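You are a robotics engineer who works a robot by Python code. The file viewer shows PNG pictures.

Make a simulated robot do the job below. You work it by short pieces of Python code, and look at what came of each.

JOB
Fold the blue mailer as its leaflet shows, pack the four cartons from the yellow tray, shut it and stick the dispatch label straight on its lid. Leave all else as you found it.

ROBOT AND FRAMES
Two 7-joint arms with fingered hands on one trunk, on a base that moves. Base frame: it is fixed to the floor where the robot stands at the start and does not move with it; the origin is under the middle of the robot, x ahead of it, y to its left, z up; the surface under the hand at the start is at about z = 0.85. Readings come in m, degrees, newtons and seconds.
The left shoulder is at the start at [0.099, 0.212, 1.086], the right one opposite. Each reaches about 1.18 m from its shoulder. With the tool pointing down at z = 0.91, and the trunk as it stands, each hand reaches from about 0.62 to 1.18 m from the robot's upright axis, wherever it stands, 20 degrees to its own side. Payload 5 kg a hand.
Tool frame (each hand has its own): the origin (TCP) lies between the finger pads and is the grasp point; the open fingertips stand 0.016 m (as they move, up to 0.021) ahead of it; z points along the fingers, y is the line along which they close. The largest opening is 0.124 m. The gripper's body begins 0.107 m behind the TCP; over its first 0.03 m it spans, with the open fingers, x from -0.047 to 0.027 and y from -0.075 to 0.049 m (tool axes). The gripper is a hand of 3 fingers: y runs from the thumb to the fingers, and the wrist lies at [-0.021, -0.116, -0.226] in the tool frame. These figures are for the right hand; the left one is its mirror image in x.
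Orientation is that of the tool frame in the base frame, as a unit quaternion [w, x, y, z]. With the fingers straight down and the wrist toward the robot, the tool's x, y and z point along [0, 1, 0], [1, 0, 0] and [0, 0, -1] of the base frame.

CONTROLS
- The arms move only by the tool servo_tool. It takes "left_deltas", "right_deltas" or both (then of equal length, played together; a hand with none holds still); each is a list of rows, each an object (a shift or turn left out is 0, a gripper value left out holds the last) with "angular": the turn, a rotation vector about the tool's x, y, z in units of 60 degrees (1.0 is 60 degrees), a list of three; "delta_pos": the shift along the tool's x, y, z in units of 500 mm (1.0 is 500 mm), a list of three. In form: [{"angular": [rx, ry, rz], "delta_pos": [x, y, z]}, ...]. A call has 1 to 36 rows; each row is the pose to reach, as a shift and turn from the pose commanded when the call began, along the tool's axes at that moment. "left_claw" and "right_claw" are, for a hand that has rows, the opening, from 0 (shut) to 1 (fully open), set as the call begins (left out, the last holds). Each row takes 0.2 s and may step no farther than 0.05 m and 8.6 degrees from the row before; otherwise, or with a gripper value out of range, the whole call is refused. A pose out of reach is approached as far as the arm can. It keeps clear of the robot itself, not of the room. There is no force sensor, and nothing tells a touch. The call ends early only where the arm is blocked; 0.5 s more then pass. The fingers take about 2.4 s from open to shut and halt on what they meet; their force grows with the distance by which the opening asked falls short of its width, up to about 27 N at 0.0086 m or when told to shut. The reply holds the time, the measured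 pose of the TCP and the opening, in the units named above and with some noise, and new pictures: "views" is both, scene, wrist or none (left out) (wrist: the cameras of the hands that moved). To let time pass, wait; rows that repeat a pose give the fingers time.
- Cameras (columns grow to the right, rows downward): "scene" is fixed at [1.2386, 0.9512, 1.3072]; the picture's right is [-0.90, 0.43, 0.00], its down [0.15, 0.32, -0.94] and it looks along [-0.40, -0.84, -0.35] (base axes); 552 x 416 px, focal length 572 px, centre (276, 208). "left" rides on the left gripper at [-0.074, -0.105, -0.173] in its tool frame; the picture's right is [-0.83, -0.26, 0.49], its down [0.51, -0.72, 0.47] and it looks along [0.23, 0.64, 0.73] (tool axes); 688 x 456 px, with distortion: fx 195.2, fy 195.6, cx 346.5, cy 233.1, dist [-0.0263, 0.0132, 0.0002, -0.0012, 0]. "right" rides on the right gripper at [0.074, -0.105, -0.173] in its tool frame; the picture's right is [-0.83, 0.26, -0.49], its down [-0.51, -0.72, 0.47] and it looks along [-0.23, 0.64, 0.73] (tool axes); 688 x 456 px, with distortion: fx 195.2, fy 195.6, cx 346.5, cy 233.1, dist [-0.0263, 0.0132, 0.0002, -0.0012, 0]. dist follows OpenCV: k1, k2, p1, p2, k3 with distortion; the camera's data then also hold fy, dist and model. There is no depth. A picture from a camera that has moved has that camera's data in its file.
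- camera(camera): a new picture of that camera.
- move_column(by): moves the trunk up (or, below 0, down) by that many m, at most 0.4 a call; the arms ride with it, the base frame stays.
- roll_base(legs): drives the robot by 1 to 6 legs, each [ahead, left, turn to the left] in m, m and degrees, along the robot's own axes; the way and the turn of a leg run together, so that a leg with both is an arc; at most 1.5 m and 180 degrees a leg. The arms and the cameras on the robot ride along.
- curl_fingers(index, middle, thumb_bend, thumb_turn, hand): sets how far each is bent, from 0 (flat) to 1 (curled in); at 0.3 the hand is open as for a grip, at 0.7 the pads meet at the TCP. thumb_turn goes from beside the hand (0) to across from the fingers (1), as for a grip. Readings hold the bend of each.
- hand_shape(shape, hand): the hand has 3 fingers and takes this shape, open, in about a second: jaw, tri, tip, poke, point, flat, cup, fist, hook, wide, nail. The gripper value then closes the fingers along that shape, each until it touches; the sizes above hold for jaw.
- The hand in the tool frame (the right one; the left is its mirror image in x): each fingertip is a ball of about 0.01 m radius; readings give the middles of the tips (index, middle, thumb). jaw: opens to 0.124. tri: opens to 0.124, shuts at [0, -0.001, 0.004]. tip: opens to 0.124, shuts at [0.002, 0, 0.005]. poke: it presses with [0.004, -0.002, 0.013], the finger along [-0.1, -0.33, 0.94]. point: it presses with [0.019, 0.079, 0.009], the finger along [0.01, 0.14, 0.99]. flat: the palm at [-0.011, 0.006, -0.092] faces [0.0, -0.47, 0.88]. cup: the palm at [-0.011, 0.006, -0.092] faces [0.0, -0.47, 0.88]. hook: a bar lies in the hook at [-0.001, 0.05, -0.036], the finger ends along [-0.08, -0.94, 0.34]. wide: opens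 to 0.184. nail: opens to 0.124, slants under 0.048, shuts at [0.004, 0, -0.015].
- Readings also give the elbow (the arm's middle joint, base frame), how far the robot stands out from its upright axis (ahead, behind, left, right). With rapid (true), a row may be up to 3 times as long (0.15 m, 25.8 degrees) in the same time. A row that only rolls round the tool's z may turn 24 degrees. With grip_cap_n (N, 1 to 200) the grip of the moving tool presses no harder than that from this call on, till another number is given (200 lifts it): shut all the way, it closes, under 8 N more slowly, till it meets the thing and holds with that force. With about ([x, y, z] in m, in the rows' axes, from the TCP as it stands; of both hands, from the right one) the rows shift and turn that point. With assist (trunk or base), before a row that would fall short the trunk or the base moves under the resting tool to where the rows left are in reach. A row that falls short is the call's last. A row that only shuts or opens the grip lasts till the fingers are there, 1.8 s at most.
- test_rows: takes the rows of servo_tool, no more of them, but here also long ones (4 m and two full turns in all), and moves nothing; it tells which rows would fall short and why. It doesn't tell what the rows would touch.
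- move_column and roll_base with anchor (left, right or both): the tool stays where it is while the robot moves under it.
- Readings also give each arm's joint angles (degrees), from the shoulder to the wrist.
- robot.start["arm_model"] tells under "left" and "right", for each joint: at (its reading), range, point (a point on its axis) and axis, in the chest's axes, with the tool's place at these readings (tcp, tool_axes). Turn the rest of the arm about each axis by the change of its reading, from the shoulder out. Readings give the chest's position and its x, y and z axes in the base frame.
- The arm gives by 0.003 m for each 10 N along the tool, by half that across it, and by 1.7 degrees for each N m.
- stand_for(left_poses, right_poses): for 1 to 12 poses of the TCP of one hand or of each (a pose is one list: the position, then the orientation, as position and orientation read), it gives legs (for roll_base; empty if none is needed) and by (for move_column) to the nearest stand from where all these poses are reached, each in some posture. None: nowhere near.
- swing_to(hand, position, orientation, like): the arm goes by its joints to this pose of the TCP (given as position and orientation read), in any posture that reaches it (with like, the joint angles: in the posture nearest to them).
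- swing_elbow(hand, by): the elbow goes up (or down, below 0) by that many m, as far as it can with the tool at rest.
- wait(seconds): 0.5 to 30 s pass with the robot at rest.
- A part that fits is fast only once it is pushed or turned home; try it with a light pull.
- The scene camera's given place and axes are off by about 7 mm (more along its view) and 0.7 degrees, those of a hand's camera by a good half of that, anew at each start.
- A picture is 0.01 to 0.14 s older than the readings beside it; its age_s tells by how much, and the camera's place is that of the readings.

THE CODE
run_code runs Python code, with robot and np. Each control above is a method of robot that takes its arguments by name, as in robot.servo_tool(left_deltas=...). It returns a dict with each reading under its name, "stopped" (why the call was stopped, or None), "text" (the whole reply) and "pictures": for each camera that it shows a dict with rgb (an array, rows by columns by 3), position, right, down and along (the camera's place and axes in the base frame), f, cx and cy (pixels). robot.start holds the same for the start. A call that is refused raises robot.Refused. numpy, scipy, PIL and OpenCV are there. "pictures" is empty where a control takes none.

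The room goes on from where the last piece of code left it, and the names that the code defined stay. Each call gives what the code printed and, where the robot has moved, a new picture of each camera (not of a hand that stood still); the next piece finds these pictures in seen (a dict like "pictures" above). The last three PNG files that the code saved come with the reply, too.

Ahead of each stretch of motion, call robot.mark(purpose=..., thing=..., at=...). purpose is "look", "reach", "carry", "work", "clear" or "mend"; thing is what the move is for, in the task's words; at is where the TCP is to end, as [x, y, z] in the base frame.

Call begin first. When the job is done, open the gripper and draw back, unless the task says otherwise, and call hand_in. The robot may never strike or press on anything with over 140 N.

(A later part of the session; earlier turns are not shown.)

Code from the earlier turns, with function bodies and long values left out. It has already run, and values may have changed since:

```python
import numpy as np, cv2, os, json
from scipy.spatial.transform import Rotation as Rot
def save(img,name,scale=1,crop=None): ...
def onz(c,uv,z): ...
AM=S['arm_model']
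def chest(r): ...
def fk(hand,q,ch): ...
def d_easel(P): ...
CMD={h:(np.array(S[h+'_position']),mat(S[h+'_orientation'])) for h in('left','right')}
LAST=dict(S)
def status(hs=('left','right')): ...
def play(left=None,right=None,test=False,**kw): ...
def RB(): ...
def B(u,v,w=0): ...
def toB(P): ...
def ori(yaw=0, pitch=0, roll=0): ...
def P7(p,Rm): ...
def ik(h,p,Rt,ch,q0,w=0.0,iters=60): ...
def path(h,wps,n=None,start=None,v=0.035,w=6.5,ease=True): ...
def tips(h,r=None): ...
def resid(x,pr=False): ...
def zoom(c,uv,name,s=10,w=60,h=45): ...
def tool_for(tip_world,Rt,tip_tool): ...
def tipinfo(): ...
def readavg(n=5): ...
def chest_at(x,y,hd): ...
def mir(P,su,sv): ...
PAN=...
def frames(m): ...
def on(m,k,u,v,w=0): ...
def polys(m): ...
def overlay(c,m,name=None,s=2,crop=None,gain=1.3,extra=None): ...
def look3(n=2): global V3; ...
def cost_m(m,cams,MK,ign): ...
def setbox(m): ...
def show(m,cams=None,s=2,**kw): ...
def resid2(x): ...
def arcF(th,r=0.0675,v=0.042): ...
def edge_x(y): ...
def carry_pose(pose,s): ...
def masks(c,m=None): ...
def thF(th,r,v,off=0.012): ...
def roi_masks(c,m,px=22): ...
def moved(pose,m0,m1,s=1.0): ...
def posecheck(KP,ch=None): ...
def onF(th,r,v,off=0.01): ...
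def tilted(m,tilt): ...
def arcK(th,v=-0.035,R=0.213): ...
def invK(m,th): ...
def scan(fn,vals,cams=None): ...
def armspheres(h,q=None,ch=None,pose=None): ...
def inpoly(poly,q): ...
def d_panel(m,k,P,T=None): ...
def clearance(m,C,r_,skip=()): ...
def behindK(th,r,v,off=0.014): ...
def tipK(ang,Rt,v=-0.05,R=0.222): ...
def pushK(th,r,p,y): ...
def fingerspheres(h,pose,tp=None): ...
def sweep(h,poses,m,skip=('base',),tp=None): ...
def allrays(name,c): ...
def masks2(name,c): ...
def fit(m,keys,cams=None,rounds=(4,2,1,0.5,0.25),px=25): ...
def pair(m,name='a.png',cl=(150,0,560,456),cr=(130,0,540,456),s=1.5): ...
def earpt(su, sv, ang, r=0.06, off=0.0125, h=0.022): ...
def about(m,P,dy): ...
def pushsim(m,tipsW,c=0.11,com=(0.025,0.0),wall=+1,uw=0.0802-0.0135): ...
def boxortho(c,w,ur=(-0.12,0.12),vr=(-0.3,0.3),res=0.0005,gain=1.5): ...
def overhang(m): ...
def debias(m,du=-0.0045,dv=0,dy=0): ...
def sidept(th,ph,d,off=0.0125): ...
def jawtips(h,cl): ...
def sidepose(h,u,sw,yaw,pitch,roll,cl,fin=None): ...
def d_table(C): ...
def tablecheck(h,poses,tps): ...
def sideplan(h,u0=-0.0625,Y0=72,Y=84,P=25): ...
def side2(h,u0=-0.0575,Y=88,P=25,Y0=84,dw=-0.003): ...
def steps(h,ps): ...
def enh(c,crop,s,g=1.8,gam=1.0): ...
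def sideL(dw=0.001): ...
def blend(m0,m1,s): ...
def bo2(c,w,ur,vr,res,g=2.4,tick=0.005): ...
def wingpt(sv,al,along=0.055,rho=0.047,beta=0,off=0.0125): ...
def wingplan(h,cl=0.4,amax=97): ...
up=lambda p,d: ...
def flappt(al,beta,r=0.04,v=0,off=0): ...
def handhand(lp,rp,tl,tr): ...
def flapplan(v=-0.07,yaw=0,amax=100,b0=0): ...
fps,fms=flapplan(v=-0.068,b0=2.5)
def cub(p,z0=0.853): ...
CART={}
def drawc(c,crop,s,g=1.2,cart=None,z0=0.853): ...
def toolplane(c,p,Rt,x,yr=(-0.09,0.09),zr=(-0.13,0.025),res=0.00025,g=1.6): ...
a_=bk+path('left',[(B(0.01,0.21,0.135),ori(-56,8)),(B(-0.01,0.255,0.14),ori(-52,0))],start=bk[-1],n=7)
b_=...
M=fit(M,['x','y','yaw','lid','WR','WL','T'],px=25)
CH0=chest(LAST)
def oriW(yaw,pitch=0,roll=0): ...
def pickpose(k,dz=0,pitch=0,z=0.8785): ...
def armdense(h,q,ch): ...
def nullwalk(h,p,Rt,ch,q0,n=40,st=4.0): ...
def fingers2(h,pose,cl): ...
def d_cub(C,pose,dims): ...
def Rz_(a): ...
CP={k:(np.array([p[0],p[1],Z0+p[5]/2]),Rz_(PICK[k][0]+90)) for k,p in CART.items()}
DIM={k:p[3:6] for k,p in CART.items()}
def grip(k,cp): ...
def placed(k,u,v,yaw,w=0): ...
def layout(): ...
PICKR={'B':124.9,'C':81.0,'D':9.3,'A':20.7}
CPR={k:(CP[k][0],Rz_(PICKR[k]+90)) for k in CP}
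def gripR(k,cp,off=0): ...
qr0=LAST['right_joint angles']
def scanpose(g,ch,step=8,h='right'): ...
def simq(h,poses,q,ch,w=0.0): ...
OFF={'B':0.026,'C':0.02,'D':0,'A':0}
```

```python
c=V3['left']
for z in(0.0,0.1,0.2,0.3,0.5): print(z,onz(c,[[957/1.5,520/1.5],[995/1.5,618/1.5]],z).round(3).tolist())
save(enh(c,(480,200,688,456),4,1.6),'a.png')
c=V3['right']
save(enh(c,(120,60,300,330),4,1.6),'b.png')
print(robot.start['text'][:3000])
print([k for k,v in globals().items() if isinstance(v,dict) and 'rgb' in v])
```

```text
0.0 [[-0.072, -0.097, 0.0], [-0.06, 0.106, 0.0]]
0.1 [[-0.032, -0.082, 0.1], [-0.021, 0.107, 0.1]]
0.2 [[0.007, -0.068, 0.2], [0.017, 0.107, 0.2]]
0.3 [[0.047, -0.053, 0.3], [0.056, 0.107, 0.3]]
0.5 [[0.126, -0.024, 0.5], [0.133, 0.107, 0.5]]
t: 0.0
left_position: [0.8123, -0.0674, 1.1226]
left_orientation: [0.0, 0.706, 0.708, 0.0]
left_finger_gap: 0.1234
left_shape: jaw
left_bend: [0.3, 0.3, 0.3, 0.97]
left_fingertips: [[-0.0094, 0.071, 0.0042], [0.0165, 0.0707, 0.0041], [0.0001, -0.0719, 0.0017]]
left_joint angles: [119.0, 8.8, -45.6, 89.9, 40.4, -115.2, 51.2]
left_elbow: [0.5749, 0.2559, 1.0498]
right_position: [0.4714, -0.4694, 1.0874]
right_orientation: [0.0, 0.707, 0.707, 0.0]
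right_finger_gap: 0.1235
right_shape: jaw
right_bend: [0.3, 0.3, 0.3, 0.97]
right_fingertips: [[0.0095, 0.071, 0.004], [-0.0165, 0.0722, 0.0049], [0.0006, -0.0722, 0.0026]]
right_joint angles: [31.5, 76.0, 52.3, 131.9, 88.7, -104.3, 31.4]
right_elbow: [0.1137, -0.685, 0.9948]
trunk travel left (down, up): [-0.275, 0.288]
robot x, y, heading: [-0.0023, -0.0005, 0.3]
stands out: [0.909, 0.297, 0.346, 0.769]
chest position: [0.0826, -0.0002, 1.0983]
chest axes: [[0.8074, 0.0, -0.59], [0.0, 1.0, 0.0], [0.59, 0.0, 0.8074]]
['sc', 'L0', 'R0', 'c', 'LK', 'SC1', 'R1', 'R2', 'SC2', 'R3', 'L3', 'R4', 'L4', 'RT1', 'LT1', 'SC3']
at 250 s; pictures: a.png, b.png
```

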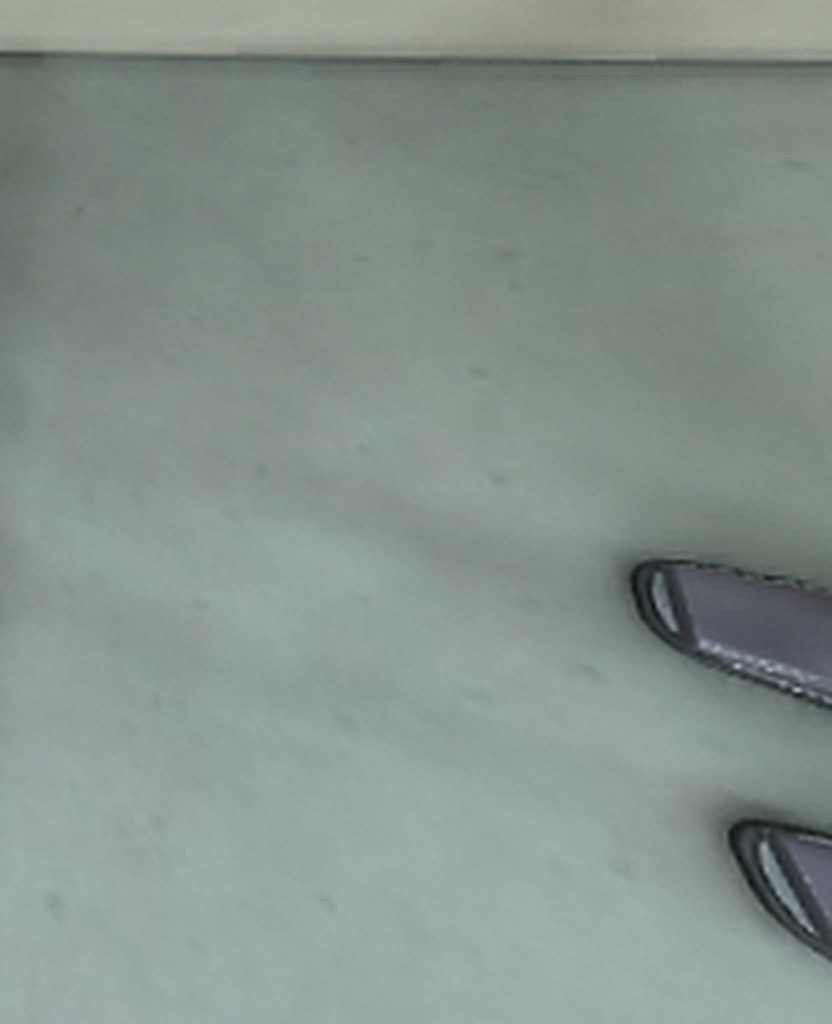

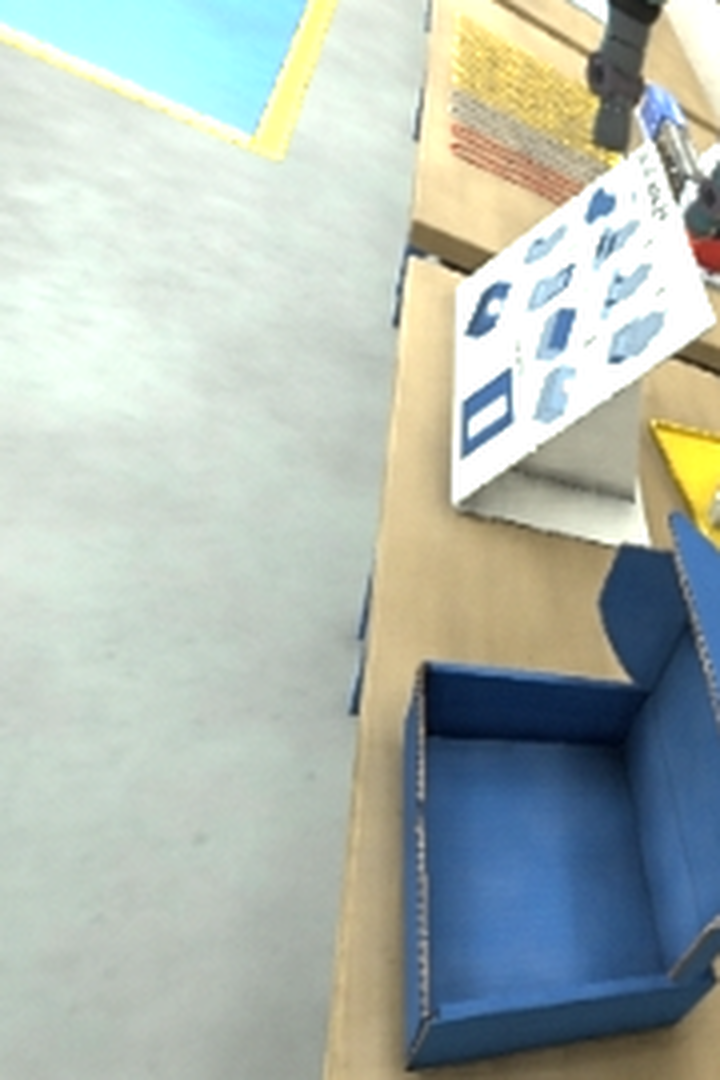

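```python
setbox(M)
PL={'B':(B(-0.038,-0.045,0.023),ori(78)),'C':(B(-0.038,0.017,0.023),ori(78)),'D':(B(-0.006,0.07,0.023),ori(0)),'A':(B(-0.012,-0.012,0.053),ori(5))}
def yawof(Rt): return np.degrees(np.arctan2(Rt[1,1],Rt[0,1]))
def up(g,dz): return (g[0]+[0,0,dz],g[1])
def carry_wps(g,pl):
    y0,y1=yawof(g[1]),yawof(pl[1]);f=lambda s:oriW(y0+(y1-y0)*s)
    b=toB(pl[0]);u=min(b[0],-0.04)
    return [up(g,0.035),(np.array([g[0][0]-0.005,g[0][1]-0.03,0.965]),f(0.05)),(np.array([0.87,0.08,1.0]),f(0.35)),(np.array([0.70,0.035,1.0]),f(0.65)),(B(-0.055,0.165,0.145),f(0.88)),(B(u,b[1]+0.01,0.125),f(1)),(B(b[0],b[1],0.08),pl[1]),pl]
def cycle(start):
    segs=[];cur=start
    for k in 'BCDA':
        g=gripR(k,CPR[k],OFF[k]);w=carry_wps(g,PL[k])
        if k=='B': a=path('right',[up(g,0.12),up(g,0.04),g],start=cur)
        else:
            wb=carry_wps(g,prev);a=path('right',wb[-2::-1]+[g],start=cur)
        b_=path('right',w,start=g);segs+=[('pick'+k,a),('place'+k,b_)];cur=prev=PL[k]
    return segs
def evalcycle(st,q0,start,verbose=True):
    ch=chest_at(*st);q=q0;res=[]
    for nm,ps in cycle(start):
        o=simq('right',ps,q,ch);q=o[-1][0];de=[];dl=[]
        for x in o:
            C,r_,pts=armdense('right',x[0],ch);de.append((d_easel(C)-r_).min());dl.append(clearance(M,C,r_,('base',))[0])
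        res.append((nm,len(ps),round(max(x[1] for x in o),4),round(min(x[3] for x in o)),round(min(de),3),round(min(dl),3),q.round().tolist(),o[-1][2][3].round(2).tolist()))
        if verbose: print(res[-1])
    return res
ST=(0.28,0.33,-12);ch=chest_at(*ST)
start=(np.array([0.95,0.15,1.24]),oriW(100))
W=nullwalk('right',*start,ch,qr0)
print(np.array(AM['right']['range']).tolist())
for q in W[::6]: print(q.round(),fk('right',q,ch)[2][3].round(2))
```

```text
[[-66.0, 170.0], [-23.0, 147.0], [-147.0, 147.0], [2.0, 144.0], [-164.0, 164.0], [-115.0, 115.0], [-172.0, 172.0]]
[  78.   17.  -35.   82.   91. -111.  -53.] [ 0.66 -0.1   1.21]
[  85.   25.  -50.   82.  102. -100.  -54.] [ 0.65 -0.15  1.26]
[ 94.  30. -66.  82. 113. -91. -57.] [ 0.63 -0.18  1.32]
[104.  32. -82.  82. 124. -82. -62.] [ 0.62 -0.2   1.39]
[114.  32. -98.  82. 135. -75. -68.] [ 0.61 -0.19  1.45]
[ 123.   30. -113.   82.  147.  -69.  -75.] [ 0.61 -0.18  1.51]
[ 132.   26. -128.   82.  160.  -65.  -84.] [ 0.6  -0.15  1.57]
at 250 s; pictures: none, as the robot has not moved
```

```python
for i in (9,12,15,18):
    print('---',W[i].round());r=evalcycle(ST,W[i],start)
```

```text
--- [ 89.  28. -58.  82. 107. -95. -56.]
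('pickB', 13, np.float64(0.0), 20, np.float64(0.08), -0.007, [71.0, 12.0, -72.0, 68.0, 96.0, -86.0, -87.0], [0.65, -0.04, 1.13])
('placeB', 32, np.float64(0.0), 8, np.float64(0.067), -0.012, [42.0, 93.0, -68.0, 108.0, 127.0, -48.0, -95.0], [0.17, -0.36, 1.36])
('pickC', 29, np.float64(0.0), 7, np.float64(0.047), -0.055, [61.0, 29.0, -65.0, 93.0, 80.0, -65.0, -43.0], [0.55, -0.16, 1.1])
('placeC', 28, np.float64(0.0), 7, np.float64(0.047), -0.054, [37.0, 91.0, -62.0, 115.0, 120.0, -44.0, -86.0], [0.18, -0.36, 1.35])
('pickD', 33, np.float64(0.0), 4, np.float64(0.001), -0.053, [63.0, 1.0, -64.0, 70.0, 24.0, -66.0, 39.0], [0.64, 0.05, 1.08])
('placeD', 31, np.float64(0.1425), 0, np.float64(0.001), -0.05, [16.0, 90.0, -50.0, 135.0, 12.0, -42.0, 77.0], [0.18, -0.36, 1.34])
('pickA', 29, np.float64(0.138), 0, np.float64(0.051), -0.06, [62.0, 11.0, -57.0, 72.0, 36.0, -61.0, 16.0], [0.62, -0.03, 1.08])
('placeA', 32, np.float64(0.1281), 0, np.float64(0.051), -0.058, [12.0, 103.0, -48.0, 130.0, 12.0, -23.0, 80.0], [0.18, -0.35, 1.45])
--- [ 94.  30. -66.  82. 113. -91. -57.]
('pickB', 13, np.float64(0.0), 25, np.float64(0.087), 0.004, [74.0, 13.0, -78.0, 68.0, 101.0, -82.0, -88.0], [0.66, -0.05, 1.16])
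('placeB', 32, np.float64(0.0), 8, np.float64(0.067), 0.009, [54.0, 92.0, -79.0, 108.0, 126.0, -49.0, -95.0], [0.17, -0.36, 1.36])
('pickC', 29, np.float64(0.0), 7, np.float64(0.047), -0.047, [67.0, 31.0, -75.0, 93.0, 85.0, -59.0, -42.0], [0.57, -0.17, 1.14])
('placeC', 28, np.float64(0.0), 7, np.float64(0.047), -0.037, [51.0, 91.0, -76.0, 115.0, 119.0, -44.0, -86.0], [0.18, -0.36, 1.35])
('pickD', 33, np.float64(0.0), 4, np.float64(0.012), -0.029, [69.0, 3.0, -73.0, 70.0, 29.0, -63.0, 45.0], [0.66, 0.03, 1.12])
('placeD', 31, np.float64(0.1419), 0, np.float64(0.013), -0.038, [36.0, 90.0, -70.0, 135.0, 13.0, -42.0, 76.0], [0.18, -0.36, 1.34])
('pickA', 29, np.float64(0.1374), 0, np.float64(0.051), -0.032, [68.0, 14.0, -68.0, 72.0, 42.0, -56.0, 23.0], [0.63, -0.05, 1.12])
('placeA', 32, np.float64(0.1265), 0, np.float64(0.051), -0.032, [34.0, 100.0, -67.0, 130.0, 22.0, -24.0, 66.0], [0.15, -0.35, 1.42])
--- [ 99.  31. -74.  82. 118. -86. -60.]
('pickB', 13, np.float64(0.0), 29, np.float64(0.094), 0.025, [78.0, 14.0, -85.0, 68.0, 107.0, -78.0, -89.0], [0.67, -0.06, 1.18])
('placeB', 32, np.float64(0.0), 8, np.float64(0.067), 0.017, [66.0, 92.0, -90.0, 108.0, 126.0, -49.0, -95.0], [0.17, -0.36, 1.35])
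('pickC', 29, np.float64(0.0), 7, np.float64(0.047), -0.009, [74.0, 32.0, -84.0, 93.0, 91.0, -53.0, -42.0], [0.58, -0.19, 1.17])
('placeC', 28, np.float64(0.0), 7, np.float64(0.047), 0.002, [63.0, 91.0, -88.0, 115.0, 119.0, -44.0, -85.0], [0.18, -0.36, 1.35])
('pickD', 33, np.float64(0.0), 4, np.float64(0.024), 0.006, [74.0, 4.0, -81.0, 70.0, 35.0, -60.0, 51.0], [0.68, 0.02, 1.15])
('placeD', 31, np.float64(0.1416), 0, np.float64(0.03), -0.005, [51.0, 90.0, -85.0, 135.0, 13.0, -42.0, 76.0], [0.18, -0.36, 1.34])
('pickA', 29, np.float64(0.137), 0, np.float64(0.051), -0.012, [74.0, 16.0, -78.0, 72.0, 47.0, -52.0, 28.0], [0.65, -0.07, 1.15])
('placeA', 32, np.float64(0.1257), 0, np.float64(0.051), -0.009, [51.0, 99.0, -82.0, 130.0, 27.0, -26.0, 59.0], [0.13, -0.35, 1.4])
--- [104.  32. -82.  82. 124. -82. -62.]
('pickB', 13, np.float64(0.0), 34, np.float64(0.1), 0.049, [82.0, 14.0, -92.0, 68.0, 113.0, -75.0, -90.0], [0.68, -0.06, 1.21])
('placeB', 32, np.float64(0.0), 8, np.float64(0.067), 0.017, [77.0, 92.0, -101.0, 108.0, 125.0, -49.0, -94.0], [0.17, -0.36, 1.35])
('pickC', 29, np.float64(0.0), 7, np.float64(0.047), 0.023, [80.0, 32.0, -93.0, 93.0, 96.0, -47.0, -42.0], [0.6, -0.19, 1.21])
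('placeC', 28, np.float64(0.0), 7, np.float64(0.047), 0.006, [75.0, 91.0, -100.0, 115.0, 119.0, -44.0, -85.0], [0.18, -0.36, 1.35])
('pickD', 33, np.float64(0.0), 4, np.float64(0.04), 0.006, [79.0, 5.0, -89.0, 70.0, 39.0, -57.0, 56.0], [0.69, 0.02, 1.18])
('placeD', 31, np.float64(0.1414), 0, np.float64(0.044), -0.005, [64.0, 90.0, -98.0, 135.0, 13.0, -42.0, 76.0], [0.18, -0.36, 1.34])
('pickA', 29, np.float64(0.1368), 0, np.float64(0.051), -0.011, [80.0, 16.0, -88.0, 72.0, 52.0, -47.0, 34.0], [0.66, -0.08, 1.19])
('placeA', 32, np.float64(0.1251), 0, np.float64(0.051), -0.009, [66.0, 99.0, -95.0, 130.0, 31.0, -27.0, 54.0], [0.12, -0.34, 1.39])
at 250 s; pictures: none, as the robot has not moved
```

```python
def fullclear(x,ch,cl,h='right'):
    C,r_,pts=armdense(h,x[0],ch);C2,r2=fingers2(h,(x[4],x[5]),cl)
    Ca=np.r_[C,C2];ra=np.r_[r_,r2]
    return (d_easel(Ca)-ra).min(),clearance(M,Ca,ra,('base',))
CLW={'B':0.031/0.124,'C':0.032/0.124,'D':0.0425/0.124,'A':0.031/0.124}
PL={'B':(B(-0.036,0.026,0.023),ori(84)),'C':(B(-0.036,-0.034,0.023),ori(84)),'D':(B(-0.008,-0.076,0.023),ori(0)),'A':(B(-0.015,-0.003,0.054),ori(15))}
ch=chest_at(*ST)
for k,g in PL.items():
    Wk=nullwalk('right',*g,ch,np.array([77,92,-101,108,125,-49,-94.]) if k in'BC' else np.array([64,90,-98,125,13,-42,76.]))
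    print(k)
    for q in Wk[::8]:
        x=(q,0,None,0,*g);print('  ',q.round(),fk('right',q,ch)[2][3].round(2),np.round(fullclear(x,ch,CLW[k]+0.06)[0],3),fullclear(x,ch,CLW[k]+0.06)[1])
print(PAN)
```

```text
B
   [  -1.   35.   22.  114.   78. -107.  -80.] [ 0.15 -0.15  0.98] 0.279 (-0.01, 'T', 0)
   [ -9.  53.  13. 114.  90. -87. -78.] [ 0.11 -0.25  1.09] 0.279 (-0.01, 'T', 0)
   [-15.  71.   5. 114. 102. -67. -80.] [ 0.13 -0.32  1.21] 0.279 (-0.01, 'T', 0)
   [-12.  87. -10. 114. 115. -51. -86.] [ 0.18 -0.36  1.32] 0.279 (-0.01, 'T', 0)
   [ 10.  89. -33. 114. 117. -49. -87.] [ 0.19 -0.36  1.33] 0.279 (-0.01, 'T', 0)
   [ 32.  89. -56. 114. 118. -48. -88.] [ 0.19 -0.36  1.34] 0.279 (-0.01, 'T', 0)
   [ 55.  89. -79. 114. 118. -48. -88.] [ 0.19 -0.36  1.34] 0.279 (-0.01, 'T', 0)
   [  77.   89. -101.  114.  118.  -48.  -88.] [ 0.19 -0.36  1.34] 0.279 (-0.01, 'T', 0)
   [ 100.   89. -124.  114.  119.  -47.  -88.] [ 0.19 -0.36  1.34] 0.279 (-0.01, 'T', 0)
C
   [ 120.   91. -143.  108.  123.  -53.  -96.] [ 0.18 -0.36  1.34] 0.338 (0.009, 'WR', 9)
   [  97.   91. -121.  108.  123.  -53.  -96.] [ 0.18 -0.36  1.34] 0.338 (0.009, 'WR', 9)
   [ 74.  91. -98. 108. 124. -52. -97.] [ 0.18 -0.36  1.35] 0.338 (0.009, 'WR', 9)
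   [ 52.  91. -76. 108. 124. -52. -97.] [ 0.18 -0.36  1.35] 0.338 (0.009, 'WR', 9)
   [ 29.  91. -53. 108. 125. -52. -97.] [ 0.18 -0.36  1.35] 0.338 (0.009, 'WR', 9)
   [  6.  92. -31. 108. 126. -51. -98.] [ 0.19 -0.36  1.36] 0.338 (0.009, 'WR', 9)
   [ -17.   95.  -11.  108.  130.  -48. -101.] [ 0.2  -0.36  1.38] 0.338 (0.009, 'WR', 9)
   [ -28.  107.  -10.  108.  150.  -39. -116.] [ 0.27 -0.36  1.45] 0.338 (0.009, 'WR', 9)
D
   [ 121.  106. -142.  122.   46.  -31.   31.] [ 0.06 -0.32  1.3 ] 0.393 (0.007, 'IR', 37)
   [  99.  101. -126.  122.   39.  -26.   43.] [ 0.09 -0.34  1.35] 0.393 (0.007, 'IR', 37)
   [  76.   99. -106.  122.   33.  -23.   53.] [ 0.11 -0.34  1.37] 0.393 (0.007, 'IR', 37)
   [ 54.  99. -86. 122.  26. -21.  62.] [ 0.13 -0.35  1.39] 0.393 (0.007, 'IR', 37)
   [ 32. 100. -67. 122.  19. -20.  72.] [ 0.15 -0.35  1.41] 0.393 (0.007, 'IR', 37)
   [ 12. 102. -50. 122.   7. -19.  86.] [ 0.18 -0.35  1.44] 0.393 (0.007, 'IR', 37)
   [ -5. 106. -38. 122.  -8. -19. 105.] [ 0.22 -0.35  1.46] 0.393 (0.007, 'IR', 37)
   [-17. 112. -31. 122. -25. -21. 127.] [ 0.26 -0.35  1.49] 0.393 (0.007, 'IR', 37)
   [-28. 121. -28. 122. -40. -27. 150.] [ 0.34 -0.33  1.52] 0.393 (0.007, 'IR', 37)
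A
   [ 126.  109. -144.  128.   57.  -36.   11.] [ 0.06 -0.31  1.28] 0.342 (0.013, 'F', 41)
   [ 103.  102. -127.  128.   53.  -28.   21.] [ 0.09 -0.33  1.34] 0.342 (0.013, 'F', 41)
   [  80.  100. -107.  128.   48.  -24.   29.] [ 0.11 -0.34  1.37] 0.342 (0.013, 'F', 41)
   [ 58. 100. -87. 128.  42. -21.  36.] [ 0.13 -0.35  1.39] 0.342 (0.013, 'F', 41)
   [ 36. 100. -68. 128.  35. -18.  46.] [ 0.15 -0.35  1.42] 0.342 (0.013, 'F', 41)
   [ 16. 103. -51. 128.  23. -16.  60.] [ 0.17 -0.35  1.44] 0.342 (0.013, 'F', 41)
   [  2. 106. -40. 128.   6. -15.  80.] [ 0.2  -0.35  1.47] 0.342 (0.013, 'F', 41)
   [ -8. 111. -34. 128. -13. -15. 102.] [ 0.24 -0.35  1.49] 0.342 (0.013, 'F', 41)
   [-17. 116. -29. 128. -32. -18. 125.] [ 0.28 -0.34  1.52] 0.342 (0.013, 'F', 41)
   [-26. 125. -27. 128. -49. -25. 148.] [ 0.35 -0.32  1.55] 0.342 (0.013, 'F', 41)
{'base': (None, None, None, [(-0.0802, -0.1195), (-0.0802, 0.1195), (0.0802, 0.1195), (0.0802, -0.1195)]), 'F': ('base', (-0.0802, 0), (0, 1), [(-0.0802, -0.1175), (-0.0802, 0.1175), (-0.152, 0.1175), (np.float64(-0.152), np.float64(0.0113)), (np.float64(-0.14635), np.float64(0.009786087062764157)), (np.float64(-0.14221391293723584), np.float64(0.0056500000000000005)), (np.float64(-0.1407), np.float64(6.919254415182545e-19)), (np.float64(-0.14221391293723584), np.float64(-0.005649999999999997)), (np.float64(-0.14634999999999998), np.float64(-0.009786087062764154)), (np.float64(-0.152), np.float64(-0.0113)), (-0.152, -0.1175)]), 'K': ('base', (0.0802, 0), (0, -1), [(0.0802, -0.1175), (0.0802, 0.1175), (0.154, 0.1175), (0.154, -0.1175)]), 'lid': ('K', (0.154, 0), (0, -1), [(0.154, -0.11), (0.154, 0.11), (0.3075, 0.11), (0.3075, -0.11)]), 'T': ('lid', (0.3075, 0), (0, -1), [(0.3075, 0.105), (np.float64(0.354), np.float64(0.104)), (np.float64(0.363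), np.float64(0.1015884572681199)), (np.float64(0.3695884572681199), np.float64(0.095)), (np.float64(0.372), np.float64(0.086)), (np.float64(0.372), np.float64(-0.086)), (np.float64(0.3695884572681199), np.float64(-0.095)), (np.float64(0.363), np.float64(-0.1015884572681199)), (np.float64(0.354), np.float64(-0.104)), (0.3075, -0.105)]), 'eFL': ('F', (0, 0.1173), (1, 0), [(-0.082, 0.1173), (-0.082, 0.187), (-0.087, 0.192), (-0.134, 0.192), (-0.147, 0.168), (-0.15, 0.1173)]), 'eKL': ('K', (0, 0.1173), (1, 0), [(0.082, 0.1173), (0.082, 0.187), (0.087, 0.192), (0.134, 0.192), (0.147, 0.168), (0.15, 0.1173)]), 'WL': ('lid', (0, 0.11), (1, 0), [(0.157, 0.11), (0.16, 0.122), (0.169, 0.137), (0.183, 0.152), (0.2, 0.164), (0.221, 0.173), (0.2775, 0.173), (0.305, 0.11)]), 'SL': ('base', (0, 0.1195), (1, 0), [(-0.08, 0.1195), (-0.08, 0.1937), (0.08, 0.1937), (0.08, 0.1195)]), 'PL': ('SL', (0, 0.1937), (1, 0), [(-0.0735, 0.1937), (-0.0735, 0.2), (0.0735, 0.2), (0.0735, 0.1937)]), 'IL': ('PL', (0, 0.2), (1, 0), [(-0.0735, 0.2), (-0.073, 0.2714), (0.073, 0.2714), (0.0735, 0.2)]), 'eFR': ('F', (0, -0.1173), (-1, 0), [(-0.082, -0.1173), (-0.082, -0.187), (-0.087, -0.192), (-0.134, -0.192), (-0.147, -0.168), (-0.15, -0.1173)]), 'eKR': ('K', (0, -0.1173), (-1, 0), [(0.082, -0.1173), (0.082, -0.187), (0.087, -0.192), (0.134, -0.192), (0.147, -0.168), (0.15, -0.1173)]), 'WR': ('lid', (0, -0.11), (-1, 0), [(0.157, -0.11), (0.16, -0.122), (0.169, -0.137), (0.183, -0.152), (0.2, -0.164), (0.221, -0.173), (0.2775, -0.173), (0.305, -0.11)]), 'SR': ('base', (0, -0.1195), (-1, 0), [(-0.08, -0.1195), (-0.08, -0.1937), (0.08, -0.1937), (0.08, -0.1195)]), 'PR': ('SR', (0, -0.1937), (-1, 0), [(-0.0735, -0.1937), (-0.0735, -0.2), (0.0735, -0.2), (0.0735, -0.1937)]), 'IR': ('PR', (0, -0.2), (-1, 0), [(-0.0735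, -0.2), (-0.073, -0.2714), (0.073, -0.2714), (0.0735, -0.2)])}
at 250 s; pictures: none, as the robot has not moved
```

```python
LEAN={'B':10,'C':10,'D':0,'A':0}
def lean(Rt,a): return Rt@Rot.from_euler('y',-a,degrees=True).as_matrix()   # hand body leans to tool +x
def gripK(k,cp):
    p,Rt=gripR(k,cp,OFF[k]);return (p,lean(Rt,LEAN[k]))
def cartpose(k,g):
    R0_=lean(g[1],-LEAN[k])@oriW(0).T@Rz_(90);return (g[0]-R0_@[OFF[k],0,0.0085],R0_)
def cartpts(k,g):
    p,R0_=cartpose(k,g);L,W_,H=DIM[k]
    return np.array([[a*L/2,b*W_/2,c*H/2] for a in(-1,-.5,0,.5,1) for b in(-1,1) for c in(-1,1)])@R0_.T+p
PL={'B':(B(-0.038,-0.03,0.023),lean(ori(87),10)),'C':(B(-0.038,0.029,0.023),lean(ori(87),10)),'D':(B(-0.008,-0.075,0.023),ori(0)),'A':(B(-0.016,0.0,0.054),ori(8))}
print((lean(ori(87),10)@[0,0,-1])@RB())
def carry_wps(k,g,pl=None,kk=None):
    # from the tray (pose g of carton k) to the placing of carton kk
    kk=kk or k;pl=pl or PL[kk];b=toB(pl[0]);y0=yawof(lean(g[1],-LEAN[k]));l0=LEAN[k];l1=LEAN[kk]
    f=lambda y,l:lean(oriW(y),l)
    w=[up(g,0.035),(g[0]+[-0.005,-0.03,0.09],f(y0+(75-y0)*0.15,l0))]
    if kk in'BC':
        w+=[(np.array([0.88,0.09,1.0]),f(y0+(75-y0)*0.6,(l0+l1)/2)),(np.array([0.70,0.045,1.005]),f(y0+(76-y0)*0.9,l1)),(B(-0.062,0.18,0.145),f(77,l1)),(B(-0.058,b[1]+0.03,0.127),pl[1]),(B(b[0]-0.003,b[1],0.085),pl[1]),pl]
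    else:
        w+=[(np.array([0.88,0.09,1.0]),f(y0+(62-y0)*0.6,l0/2)),(np.array([0.70,0.045,1.005]),f(66,3)),(B(-0.062,0.18,0.145),f(62,3)),(B(-0.062,0.07,0.13),f(38,0)),(B(-0.045,b[1]+0.012,0.115),f(yawof(pl[1])+6,0)),(B(b[0]-0.004,b[1],0.09),pl[1]),pl]
    return w
def cycle(start):
    segs=[];cur=start
    for k in 'BCDA':
        g=gripK(k,CPR[k])
        if k=='B': a=path('right',[up(g,0.14),up(g,0.04),g],start=cur)
        else: a=path('right',carry_wps(k,g,kk=pk)[-2::-1]+[g],start=cur)
        b_=path('right',carry_wps(k,g),start=g);segs+=[('pick'+k,a),('place'+k,b_)];cur=PL[k];pk=k
    return segs
def evalseg(nm,ps,q,ch,k=None,cl=0.3):
    o=simq('right',ps,q,ch);de=[];dl=[];dc=[]
    for x in o:
        a,b=fullclear(x,ch,cl);de.append(a);dl.append(b)
        if k: P=cartpts(k,x[4:6]);dc.append(clearance(M,P,np.zeros(len(P)),('base',)))
    i=int(np.argmin([d[0] for d in dl]));j=int(np.argmin([x[3] for x in o]))
    print(nm,len(ps),'err %.3f'%max(x[1] for x in o),'mg',round(o[j][3]),'@',j,'easel %.3f@%d'%(min(de),np.argmin(de)),'box',dl[i],'@',i,'cart',min(dc) if k else'',o[-1][0].round().tolist(),o[-1][2][3].round(2).tolist(),'dq',np.abs(np.diff([x[0] for x in o],axis=0)).max().round())
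    return o
def evalcycle(st,q,start):
    ch=chest_at(*st)
    for nm,ps in cycle(start):
        k=nm[-1];o=evalseg(nm,ps,q,ch,k if nm[1]=='l' else None,CLW[k]+0.06);q=o[-1][0]
for i in (18,24):
    print('---',W[i].round());r=evalcycle(ST,W[i],start)
```

```text
[-0.1734102   0.00908804  0.98480775]
--- [104.  32. -82.  82. 124. -82. -62.]
pickB 13 err 0.000 mg 34 @ 0 easel 0.090@12 box (0.025, 'T', 7) @ 12 cart  [80.0, 19.0, -90.0, 76.0, 110.0, -66.0, -93.0] [0.66, -0.1, 1.2] dq 5.0
placeB 31 err 0.000 mg 2 @ 18 easel 0.046@14 box (0.017, 'F', 31) @ 30 cart (0.013, 'F', 18) [78.0, 94.0, -104.0, 112.0, 125.0, -45.0, -107.0] [0.15, -0.35, 1.36] dq 9.0
pickC 30 err 0.000 mg 1 @ 11 easel 0.025@25 box (0.019, 'F', 31) @ 0 cart  [80.0, 35.0, -94.0, 99.0, 82.0, -41.0, -36.0] [0.58, -0.21, 1.21] dq 9.0
placeC 28 err 0.000 mg 1 @ 17 easel 0.025@2 box (0.008, 'IL', 31) @ 27 cart (0.014, 'F', 18) [76.0, 93.0, -102.0, 118.0, 118.0, -40.0, -98.0] [0.16, -0.36, 1.35] dq 9.0
pickD 32 err 0.000 mg 1 @ 9 easel 0.039@31 box (0.008, 'IL', 31) @ 0 cart  [78.0, 5.0, -89.0, 70.0, 39.0, -57.0, 55.0] [0.69, 0.02, 1.18] dq 9.0
placeD 41 err 0.000 mg 1 @ 23 easel 0.047@0 box (0.008, 'IR', 37) @ 40 cart (0.013, 'IR', 0) [87.0, 100.0, -116.0, 122.0, 35.0, -24.0, 49.0] [0.11, -0.34, 1.36] dq 8.0
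pickA 39 err 0.000 mg 1 @ 15 easel 0.055@20 box (0.009, 'IR', 36) @ 0 cart  [79.0, 16.0, -87.0, 72.0, 51.0, -48.0, 33.0] [0.66, -0.08, 1.19] dq 8.0
placeA 35 err 0.000 mg 1 @ 20 easel 0.055@16 box (0.012, 'F', 41) @ 34 cart (0.022, 'F', 18) [82.0, 100.0, -110.0, 130.0, 36.0, -28.0, 45.0] [0.11, -0.34, 1.37] dq 10.0
--- [114.  32. -98.  82. 135. -75. -68.]
pickB 13 err 0.000 mg 30 @ 0 easel 0.100@12 box (0.083, 'T', 7) @ 12 cart  [88.0, 18.0, -103.0, 76.0, 122.0, -59.0, -98.0] [0.68, -0.09, 1.25] dq 5.0
placeB 31 err 0.000 mg 2 @ 18 easel 0.046@14 box (0.017, 'F', 31) @ 30 cart (0.013, 'F', 18) [106.0, 95.0, -129.0, 112.0, 122.0, -47.0, -105.0] [0.14, -0.35, 1.34] dq 8.0
pickC 30 err 0.000 mg 1 @ 11 easel 0.025@25 box (0.019, 'F', 31) @ 0 cart  [96.0, 31.0, -116.0, 99.0, 94.0, -25.0, -35.0] [0.63, -0.19, 1.31] dq 8.0
placeC 28 err 0.000 mg 1 @ 17 easel 0.025@2 box (0.008, 'IL', 31) @ 27 cart (0.014, 'F', 18) [106.0, 94.0, -131.0, 118.0, 116.0, -42.0, -96.0] [0.16, -0.35, 1.34] dq 8.0
pickD 32 err 0.000 mg 1 @ 9 easel 0.049@14 box (0.008, 'IL', 31) @ 0 cart  [91.0, 3.0, -108.0, 70.0, 50.0, -48.0, 67.0] [0.72, 0.02, 1.27] dq 8.0
placeD 41 err 0.000 mg 1 @ 23 easel 0.055@19 box (0.008, 'IR', 37) @ 40 cart (0.013, 'IR', 0) [118.0, 106.0, -141.0, 122.0, 45.0, -30.0, 33.0] [0.07, -0.32, 1.3] dq 9.0
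pickA 39 err 0.000 mg 1 @ 15 easel 0.055@20 box (0.009, 'IR', 36) @ 0 cart  [94.0, 14.0, -113.0, 72.0, 62.0, -34.0, 47.0] [0.7, -0.06, 1.3] dq 7.0
placeA 35 err 0.000 mg 1 @ 20 easel 0.055@16 box (0.012, 'F', 41) @ 34 cart (0.022, 'F', 18) [118.0, 106.0, -140.0, 130.0, 45.0, -35.0, 30.0] [0.07, -0.32, 1.31] dq 8.0
at 250 s; pictures: none, as the robot has not moved
```

```python
import time
SEG=cycle(start)
def quick(st,ez,segs=SEG,start=start):
    ch=chest_at(*st);Wk=nullwalk('right',*start,ch,qr0)
    if not Wk: return None
    q=min(Wk,key=lambda q:abs(fk('right',q,ch)[2][3][2]-ez));mg=[];de=[];dl=[];er=0;qs=[]
    for nm,ps in segs:
        ps=ps[1::2]+[ps[-1]]
        o=[]
        for p,Rt in ps:
            q,e,pts,m_=ik('right',p,Rt,ch,q,0.0,4);er=max(er,e);mg.append(m_);qs.append(q)
            C,r_,pts=armdense('right',q,ch);de.append((d_easel(C)-r_).min())
            idx=[1,2,3,4,5,6,7];dl.append(clearance(M,C[idx],r_[idx],[k for k in PAN if k not in('T','WL','lid')])[0])
    qs=np.array(qs)
    return round(er,3),round(min(mg)),round(min(de),3),min(dl),qs.min(0).round().tolist(),qs.max(0).round().tolist()
t0=time.time()
for st in[(0.24,0.33,-12),(0.20,0.33,-12),(0.2,0.38,-12),(0.16,0.33,-5),(0.22,0.30,-3.4),(0.18,0.28,-3.4)]:
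    print(st,quick(st,1.45),round(time.time()-t0))
```

```text
(0.24, 0.33, -12) (np.float64(0.022), 0, np.float64(0.025), 0.077, [88.0, -3.0, -147.0, 60.0, 44.0, -75.0, -104.0], [130.0, 111.0, -98.0, 139.0, 134.0, -23.0, 65.0]) 0
(0.2, 0.33, -12) (np.float64(0.03), 0, np.float64(0.025), 0.083, [88.0, -12.0, -147.0, 48.0, 41.0, -77.0, -107.0], [134.0, 107.0, -100.0, 135.0, 137.0, -21.0, 57.0]) 1
(0.2, 0.38, -12) (np.float64(0.0), 2, np.float64(0.025), 0.085, [89.0, -8.0, -145.0, 52.0, 52.0, -80.0, -111.0], [126.0, 105.0, -100.0, 131.0, 138.0, -18.0, 58.0]) 1
(0.16, 0.33, -5) (np.float64(0.048), 0, np.float64(0.025), 0.084, [89.0, -7.0, -147.0, 43.0, 45.0, -78.0, -110.0], [135.0, 114.0, -102.0, 133.0, 138.0, -21.0, 51.0]) 2
(0.22, 0.3, -3.4) (np.float64(0.017), 0, np.float64(0.025), 0.083, [88.0, 4.0, -147.0, 61.0, 44.0, -72.0, -100.0], [136.0, 124.0, -99.0, 143.0, 134.0, -23.0, 67.0]) 2
(0.18, 0.28, -3.4) (np.float64(0.065), 0, np.float64(0.025), 0.078, [88.0, -4.0, -147.0, 47.0, 38.0, -75.0, -103.0], [136.0, 119.0, -99.0, 140.0, 135.0, -24.0, 59.0]) 2
at 250 s; pictures: none, as the robot has not moved
```

```python
LEAN['C']=6;PL['C']=(B(-0.038,0.026,0.023),lean(ori(84),6));PL['B']=(B(-0.038,-0.032,0.023),lean(ori(85),8));LEAN['B']=8;PL['D']=(B(-0.008,-0.076,0.023),ori(-3))
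def carry_wps(k,g,pl=None,kk=None):
    kk=kk or k;pl=pl or PL[kk];b=toB(pl[0]);y0=yawof(lean(g[1],-LEAN[k]));l0=LEAN[k];l1=LEAN[kk]
    f=lambda y,l:lean(oriW(y),l)
    if k=='C': w=[up(g,0.03),(g[0]+[0.005,-0.05,0.065],f(y0-3,l0))]
    else: w=[up(g,0.035),(g[0]+[-0.003,-0.035,0.08],f(y0+(75-y0)*0.15,l0))]
    if kk in'BC':
        w+=[(np.array([0.875,0.07,0.985]),f(y0+(75-y0)*0.7,(l0+l1)/2)),(np.array([0.71,0.025,0.995]),f(y0+(76-y0)*0.95,l1)),(B(-0.06,0.175,0.135),f(77,l1)),(B(-0.056,b[1]+0.03,0.125),pl[1]),(B(b[0]-0.002,b[1],0.085),pl[1]),pl]
    else:
        w+=[(np.array([0.88,0.08,0.99]),f(y0+(62-y0)*0.6,l0/2)),(np.array([0.71,0.025,0.995]),f(66,3)),(B(-0.06,0.175,0.135),f(64,2)),(B(-0.06,0.06,0.125),f(40,0)),(B(-0.045,b[1]+0.012,0.115),f(yawof(pl[1])+8,0)),(B(b[0]-0.004,b[1],0.09),pl[1]),pl]
    return w
SEG=cycle(start)
for st in[(0.24,0.36,-12),(0.20,0.36,-12),(0.2,0.40,-12),(0.18,0.38,-3.4),(0.22,0.36,-3.4),(0.16,0.34,-3.4),(0.22,0.38,-20)]:
    for ez in(1.36,1.40): print(st,ez,quick(st,ez,SEG))
```

```text
(0.24, 0.36, -12) 1.36 (np.float64(0.0), 10, np.float64(-0.003), -0.012, [52.0, 4.0, -94.0, 62.0, 37.0, -87.0, -105.0], [97.0, 106.0, -68.0, 134.0, 127.0, -22.0, 53.0])
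(0.24, 0.36, -12) 1.4 (np.float64(0.0), 10, np.float64(0.041), 0.038, [79.0, 4.0, -115.0, 62.0, 40.0, -82.0, -105.0], [103.0, 106.0, -85.0, 134.0, 127.0, -25.0, 55.0])
(0.2, 0.36, -12) 1.36 (np.float64(0.0), 14, np.float64(-0.011), -0.012, [59.0, -1.0, -88.0, 51.0, 41.0, -90.0, -103.0], [97.0, 101.0, -71.0, 130.0, 125.0, -26.0, 50.0])
(0.2, 0.36, -12) 1.4 (np.float64(0.0), 14, np.float64(0.036), 0.032, [78.0, -1.0, -112.0, 51.0, 42.0, -85.0, -104.0], [103.0, 101.0, -84.0, 130.0, 127.0, -27.0, 49.0])
(0.2, 0.4, -12) 1.36 (np.float64(0.0), 18, np.float64(-0.025), -0.007, [46.0, 3.0, -79.0, 53.0, 43.0, -93.0, -107.0], [96.0, 102.0, -61.0, 126.0, 128.0, -23.0, 41.0])
(0.2, 0.4, -12) 1.4 (np.float64(0.0), 18, np.float64(0.037), 0.032, [77.0, 2.0, -106.0, 53.0, 51.0, -87.0, -108.0], [103.0, 101.0, -84.0, 126.0, 130.0, -23.0, 48.0])
(0.18, 0.38, -3.4) 1.36 (np.float64(0.002), 15, np.float64(-0.023), -0.012, [27.0, 10.0, -91.0, 56.0, 36.0, -91.0, -111.0], [96.0, 112.0, -56.0, 129.0, 135.0, -8.0, 59.0])
(0.18, 0.38, -3.4) 1.4 (np.float64(0.0), 15, np.float64(0.038), 0.041, [75.0, 11.0, -114.0, 56.0, 43.0, -85.0, -109.0], [104.0, 110.0, -86.0, 129.0, 133.0, -23.0, 51.0])
(0.22, 0.36, -3.4) 1.36 (np.float64(0.015), 9, np.float64(0.003), 0.001, [-20.0, 13.0, -108.0, 65.0, 32.0, -86.0, -111.0], [97.0, 126.0, -36.0, 135.0, 136.0, 27.0, 59.0])
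(0.22, 0.36, -3.4) 1.4 (np.float64(0.0), 9, np.float64(0.041), 0.048, [68.0, 13.0, -121.0, 65.0, 39.0, -81.0, -108.0], [104.0, 115.0, -84.0, 135.0, 130.0, -21.0, 56.0])
(0.16, 0.34, -3.4) 1.36 (np.float64(0.0), 13, np.float64(-0.019), -0.016, [41.0, 3.0, -93.0, 46.0, 32.0, -90.0, -104.0], [97.0, 108.0, -58.0, 131.0, 131.0, -18.0, 63.0])
(0.16, 0.34, -3.4) 1.4 (np.float64(0.0), 13, np.float64(0.036), 0.039, [80.0, 4.0, -118.0, 46.0, 37.0, -84.0, -105.0], [104.0, 108.0, -85.0, 131.0, 130.0, -28.0, 56.0])
(0.22, 0.38, -20) 1.36 (np.float64(0.0), 16, np.float64(-0.015), -0.008, [60.0, -7.0, -85.0, 49.0, 46.0, -93.0, -105.0], [97.0, 93.0, -72.0, 127.0, 120.0, -29.0, 38.0])
(0.22, 0.38, -20) 1.4 (np.float64(0.0), 15, np.float64(0.032), 0.023, [76.0, -8.0, -106.0, 49.0, 50.0, -88.0, -106.0], [102.0, 93.0, -83.0, 127.0, 124.0, -27.0, 46.0])
at 250 s; pictures: none, as the robot has not moved
```

```python
ST=(0.20,0.38,-8);chS=chest_at(*ST)
start=(np.array([0.93,0.20,1.20]),oriW(105))
Wk=nullwalk('right',*start,chS,qr0)
for ez in(1.38,1.41):
    q=min(Wk,key=lambda q:abs(fk('right',q,chS)[2][3][2]-ez));print('---',q.round(),fk('right',q,chS)[2][3].round(3));evalcycle(ST,q,start)
def torel(pose,frm,to):
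    # pose fixed to the robot: given with base at frm, where is it with base at to
    Rz=Rz_(to[2]-frm[2]);return (Rz@(pose[0]-[frm[0],frm[1],0])+[to[0],to[1],0],Rz@pose[1])
BN=tuple(LAST['robot x, y, heading'])
pre=torel(start,ST,BN);print(pre[0],yawof(pre[1]),'now',yawof(CMD['right'][1]),yawof(CMD['left'][1]),CMD['left'][1][:,2],CMD['right'][1][:,2])
```

```text
--- [103.  30. -85.  71. 125. -85. -73.] [ 0.589 -0.108  1.379]
pickB 11 err 0.000 mg 31 @ 0 easel 0.062@10 box (0.065, 'T', 7) @ 10 cart  [82.0, 19.0, -89.0, 60.0, 116.0, -73.0, -104.0] [0.61, -0.02, 1.22] dq 6.0
placeB 31 err 0.000 mg 14 @ 19 easel 0.069@0 box (0.018, 'WL', 43) @ 16 cart (0.014, 'F', 18) [79.0, 91.0, -102.0, 100.0, 131.0, -50.0, -108.0] [0.15, -0.31, 1.35] dq 7.0
pickC 29 err 0.000 mg 14 @ 10 easel 0.041@26 box (0.019, 'WL', 43) @ 13 cart  [82.0, 36.0, -93.0, 85.0, 101.0, -44.0, -53.0] [0.54, -0.14, 1.23] dq 7.0
placeC 27 err 0.000 mg 15 @ 16 easel 0.041@1 box (0.011, 'IL', 31) @ 26 cart (0.015, 'F', 18) [77.0, 89.0, -100.0, 106.0, 125.0, -46.0, -98.0] [0.16, -0.31, 1.34] dq 7.0
pickD 33 err 0.000 mg 15 @ 9 easel 0.034@32 box (0.011, 'IL', 31) @ 0 cart  [86.0, 7.0, -99.0, 57.0, 55.0, -45.0, 51.0] [0.65, 0.08, 1.24] dq 7.0
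placeD 42 err 0.000 mg 14 @ 24 easel 0.048@0 box (0.003, 'IR', 37) @ 41 cart (0.011, 'IR', 0) [85.0, 97.0, -111.0, 112.0, 44.0, -24.0, 46.0] [0.1, -0.31, 1.36] dq 9.0
pickA 40 err 0.000 mg 14 @ 16 easel 0.069@39 box (0.005, 'IR', 36) @ 0 cart  [87.0, 16.0, -99.0, 57.0, 72.0, -36.0, 22.0] [0.63, -0.0, 1.24] dq 9.0
placeA 37 err 0.000 mg 14 @ 22 easel 0.077@16 box (0.012, 'F', 41) @ 36 cart (0.021, 'F', 18) [82.0, 98.0, -106.0, 121.0, 49.0, -26.0, 36.0] [0.09, -0.31, 1.36] dq 9.0
--- [107.  31. -93.  71. 131. -81. -75.] [ 0.586 -0.108  1.408]
pickB 11 err 0.000 mg 34 @ 0 easel 0.068@10 box (0.083, 'T', 7) @ 10 cart  [86.0, 18.0, -96.0, 60.0, 123.0, -70.0, -105.0] [0.62, -0.02, 1.24] dq 6.0
placeB 31 err 0.000 mg 14 @ 19 easel 0.071@14 box (0.018, 'WL', 43) @ 16 cart (0.014, 'F', 18) [91.0, 91.0, -114.0, 100.0, 130.0, -50.0, -108.0] [0.15, -0.31, 1.34] dq 7.0
pickC 29 err 0.000 mg 14 @ 10 easel 0.041@26 box (0.019, 'WL', 43) @ 13 cart  [89.0, 35.0, -104.0, 85.0, 109.0, -38.0, -56.0] [0.55, -0.14, 1.27] dq 7.0
placeC 27 err 0.000 mg 15 @ 16 easel 0.041@1 box (0.011, 'IL', 31) @ 26 cart (0.015, 'F', 18) [90.0, 89.0, -113.0, 106.0, 125.0, -46.0, -98.0] [0.16, -0.31, 1.34] dq 6.0
pickD 33 err 0.000 mg 15 @ 9 easel 0.062@32 box (0.011, 'IL', 31) @ 0 cart  [94.0, 4.0, -115.0, 57.0, 64.0, -38.0, 57.0] [0.66, 0.09, 1.29] dq 8.0
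placeD 42 err 0.000 mg 14 @ 24 easel 0.073@0 box (0.003, 'IR', 37) @ 41 cart (0.011, 'IR', 0) [102.0, 98.0, -126.0, 112.0, 47.0, -26.0, 42.0] [0.09, -0.3, 1.34] dq 9.0
pickA 40 err 0.000 mg 14 @ 16 easel 0.077@21 box (0.005, 'IR', 36) @ 0 cart  [95.0, 14.0, -118.0, 57.0, 85.0, -27.0, 26.0] [0.65, 0.02, 1.3] dq 9.0
placeA 37 err 0.000 mg 14 @ 22 easel 0.077@16 box (0.012, 'F', 41) @ 36 cart (0.021, 'F', 18) [101.0, 99.0, -122.0, 121.0, 52.0, -28.0, 31.0] [0.08, -0.3, 1.34] dq 9.0
[ 0.56338439 -0.09777498  1.2       ] 109.60000000000001 now 50.58747161836102 -57.479687207082556 [ 0.00248  -0.00136  -0.999996] [ 0.15160766  0.18184725 -0.97156919]
at 250 s; pictures: none, as the robot has not moved
```

```python
ST=(0.20,0.38,-8);chN=chest(LAST)
restW=(np.array([0.70,0.66,1.25]),oriW(-55))
rest=torel(restW,ST,BN);print(rest[0],yawof(rest[1]))
lp=path('left',[rest],v=0.045)
o=simq('left',lp,LAST['left_joint angles'],chN);print(len(lp),max(x[1] for x in o),min(x[3] for x in o),o[-1][0].round(),o[-1][2][3].round(3));qL=o[-1][0]
start=(np.array([0.93,0.20,1.23]),oriW(105));pre=torel(start,ST,BN)
Wk=nullwalk('right',*start,chS,qr0);qS=min(Wk,key=lambda q:abs(fk('right',q,chS)[2][3][2]-1.42));print(qS.round(),fk('right',qS,chS)[2][3])
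evalcycle(ST,qS,start)
for s in np.linspace(0,1,6):
    st=tuple(np.array(BN)+(np.array(ST)-BN)*s);ch=chest_at(*st);row=[]
    for h,q in(('left',qL),('right',qS)):
        p,Rt,pts,ax=fk(h,q,ch);row.append((p.round(2).tolist(),fullclear((q,0,0,0,p,Rt),ch,0.4,h)))
    print(row)
```

```text
[0.29723374 0.34229755 1.25      ] -50.400000000000006
12 5.188321790756276e-16 13.559127831023972 [ 58.  96. -33. 130. 109. -62. -10.] [-0.111  0.706  1.405]
[109.  30. -93.  70. 132. -83. -75.] [ 0.58591792 -0.10540307  1.42431694]
pickB 12 err 0.000 mg 33 @ 0 easel 0.068@11 box (0.084, 'T', 7) @ 11 cart  [86.0, 18.0, -97.0, 60.0, 123.0, -70.0, -105.0] [0.62, -0.02, 1.24] dq 5.0
placeB 31 err 0.000 mg 14 @ 19 easel 0.071@14 box (0.018, 'WL', 43) @ 16 cart (0.014, 'F', 18) [92.0, 91.0, -114.0, 100.0, 130.0, -50.0, -108.0] [0.15, -0.31, 1.34] dq 7.0
pickC 29 err 0.000 mg 14 @ 10 easel 0.041@26 box (0.019, 'WL', 43) @ 13 cart  [89.0, 35.0, -104.0, 85.0, 110.0, -38.0, -56.0] [0.56, -0.14, 1.27] dq 7.0
placeC 27 err 0.000 mg 15 @ 16 easel 0.041@1 box (0.011, 'IL', 31) @ 26 cart (0.015, 'F', 18) [91.0, 89.0, -114.0, 106.0, 125.0, -46.0, -98.0] [0.16, -0.31, 1.34] dq 6.0
pickD 33 err 0.000 mg 15 @ 9 easel 0.064@32 box (0.011, 'IL', 31) @ 0 cart  [94.0, 4.0, -116.0, 57.0, 65.0, -37.0, 57.0] [0.66, 0.09, 1.29] dq 8.0
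placeD 42 err 0.000 mg 14 @ 24 easel 0.075@0 box (0.003, 'IR', 37) @ 41 cart (0.011, 'IR', 0) [104.0, 98.0, -127.0, 112.0, 47.0, -26.0, 41.0] [0.09, -0.3, 1.34] dq 9.0
pickA 40 err 0.000 mg 14 @ 16 easel 0.077@21 box (0.005, 'IR', 36) @ 0 cart  [96.0, 13.0, -119.0, 57.0, 86.0, -27.0, 26.0] [0.65, 0.02, 1.3] dq 9.0
placeA 37 err 0.000 mg 14 @ 22 easel 0.077@16 box (0.012, 'F', 41) @ 36 cart (0.021, 'F', 18) [102.0, 99.0, -124.0, 121.0, 52.0, -29.0, 31.0] [0.08, -0.3, 1.34] dq 9.0
[([0.3, 0.34, 1.25], (np.float64(0.42015942792576616), (0.501, 'WL', 29))), ([0.56, -0.1, 1.23], (np.float64(0.2910589085446555), (0.113, 'T', 40)))]
[([0.38, 0.41, 1.25], (np.float64(0.35780690454222047), (0.508, 'WL', 29))), ([0.64, -0.04, 1.23], (np.float64(0.20912857104610527), (0.113, 'T', 40)))]
[([0.46, 0.47, 1.25], (np.float64(0.2955637479871898), (0.534, 'WL', 29))), ([0.71, 0.02, 1.23], (np.float64(0.1436312261936237), (0.16, 'T', 40)))]
[([0.54, 0.53, 1.25], (np.float64(0.2348622918034369), (0.577, 'WL', 29))), ([0.78, 0.08, 1.23], (np.float64(0.11353437147423683), (0.223, 'lid', 40)))]
[([0.62, 0.6, 1.25], (np.float64(0.18131440281489575), (0.633, 'WL', 29))), ([0.86, 0.14, 1.23], (np.float64(0.13454992820476802), (0.257, 'T', 7)))]
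[([0.7, 0.66, 1.25], (np.float64(0.13961548326537893), (0.7, 'WL', 29))), ([0.93, 0.2, 1.23], (np.float64(0.18369090716291747), (0.245, 'T', 7)))]
at 250 s; pictures: none, as the robot has not moved
```

```python
ST=(0.19,0.38,-3.4);chS=chest_at(*ST)
start=(np.array([0.93,0.20,1.23]),oriW(108));pre=torel(start,ST,BN)
Wk=nullwalk('right',*start,chS,qr0,st=2.0);qS=min(Wk,key=lambda q:abs(fk('right',q,chS)[2][3][2]-1.41));print(qS.round(),fk('right',qS,chS)[2][3])
evalcycle(ST,qS,start)
restW=(np.array([0.76,0.68,1.25]),CMD['left'][1]);rest=torel(restW,ST,BN)
lp=path('left',[rest],v=0.045)
o=simq('left',lp,LAST['left_joint angles'],chN);print(len(lp),max(x[1] for x in o),min(x[3] for x in o),o[-1][0].round(),o[-1][2][3].round(3))
r=play(lp,test=True)
def quat(Rt): x,y,z,w=Rot.from_matrix(Rt).as_quat();return [float(w),float(x),float(y),float(z)]
print(pre[0],quat(pre[1]))
```

```text
[107.  35. -89.  70. 129. -86. -75.] [ 0.59482335 -0.10615726  1.40830523]
pickB 12 err 0.000 mg 30 @ 0 easel 0.069@11 box (0.073, 'T', 7) @ 11 cart  [84.0, 24.0, -93.0, 62.0, 120.0, -70.0, -104.0] [0.62, -0.02, 1.23] dq 5.0
placeB 31 err 0.000 mg 14 @ 19 easel 0.071@14 box (0.018, 'WL', 43) @ 16 cart (0.014, 'F', 18) [87.0, 96.0, -111.0, 100.0, 132.0, -49.0, -109.0] [0.15, -0.31, 1.35] dq 7.0
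pickC 29 err 0.000 mg 14 @ 10 easel 0.041@26 box (0.019, 'WL', 43) @ 13 cart  [86.0, 41.0, -99.0, 87.0, 105.0, -40.0, -54.0] [0.55, -0.14, 1.26] dq 7.0
placeC 27 err 0.000 mg 15 @ 16 easel 0.041@1 box (0.011, 'IL', 31) @ 26 cart (0.015, 'F', 18) [85.0, 94.0, -109.0, 107.0, 127.0, -45.0, -99.0] [0.17, -0.31, 1.35] dq 6.0
pickD 33 err 0.000 mg 14 @ 9 easel 0.053@32 box (0.011, 'IL', 31) @ 0 cart  [89.0, 11.0, -105.0, 59.0, 57.0, -43.0, 55.0] [0.66, 0.08, 1.26] dq 8.0
placeD 42 err 0.000 mg 13 @ 24 easel 0.064@0 box (0.003, 'IR', 37) @ 41 cart (0.011, 'IR', 0) [95.0, 103.0, -121.0, 113.0, 45.0, -24.0, 44.0] [0.09, -0.3, 1.35] dq 9.0
pickA 40 err 0.000 mg 13 @ 16 easel 0.077@21 box (0.005, 'IR', 36) @ 0 cart  [90.0, 21.0, -105.0, 59.0, 74.0, -33.0, 26.0] [0.64, -0.0, 1.27] dq 9.0
placeA 37 err 0.000 mg 13 @ 22 easel 0.077@16 box (0.012, 'F', 41) @ 36 cart (0.021, 'F', 18) [91.0, 103.0, -115.0, 121.0, 49.0, -26.0, 35.0] [0.09, -0.3, 1.36] dq 9.0
10 4.780922897901579e-16 26.564550800303508 [ 64.  75. -33. 117. 101. -77. -15.] [0.02  0.677 1.303]
every row is in reach
left fingertips at the last pose, as now bent (base frame): [[0.403, 0.286, 1.248], [0.422, 0.298, 1.248], [0.367, 0.357, 1.249]]
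[ 0.5613 -0.1569  1.23  ] [0.0, -0.15643446504023087, 0.9876883405951378, 0.0]
at 250 s; pictures: scene
```

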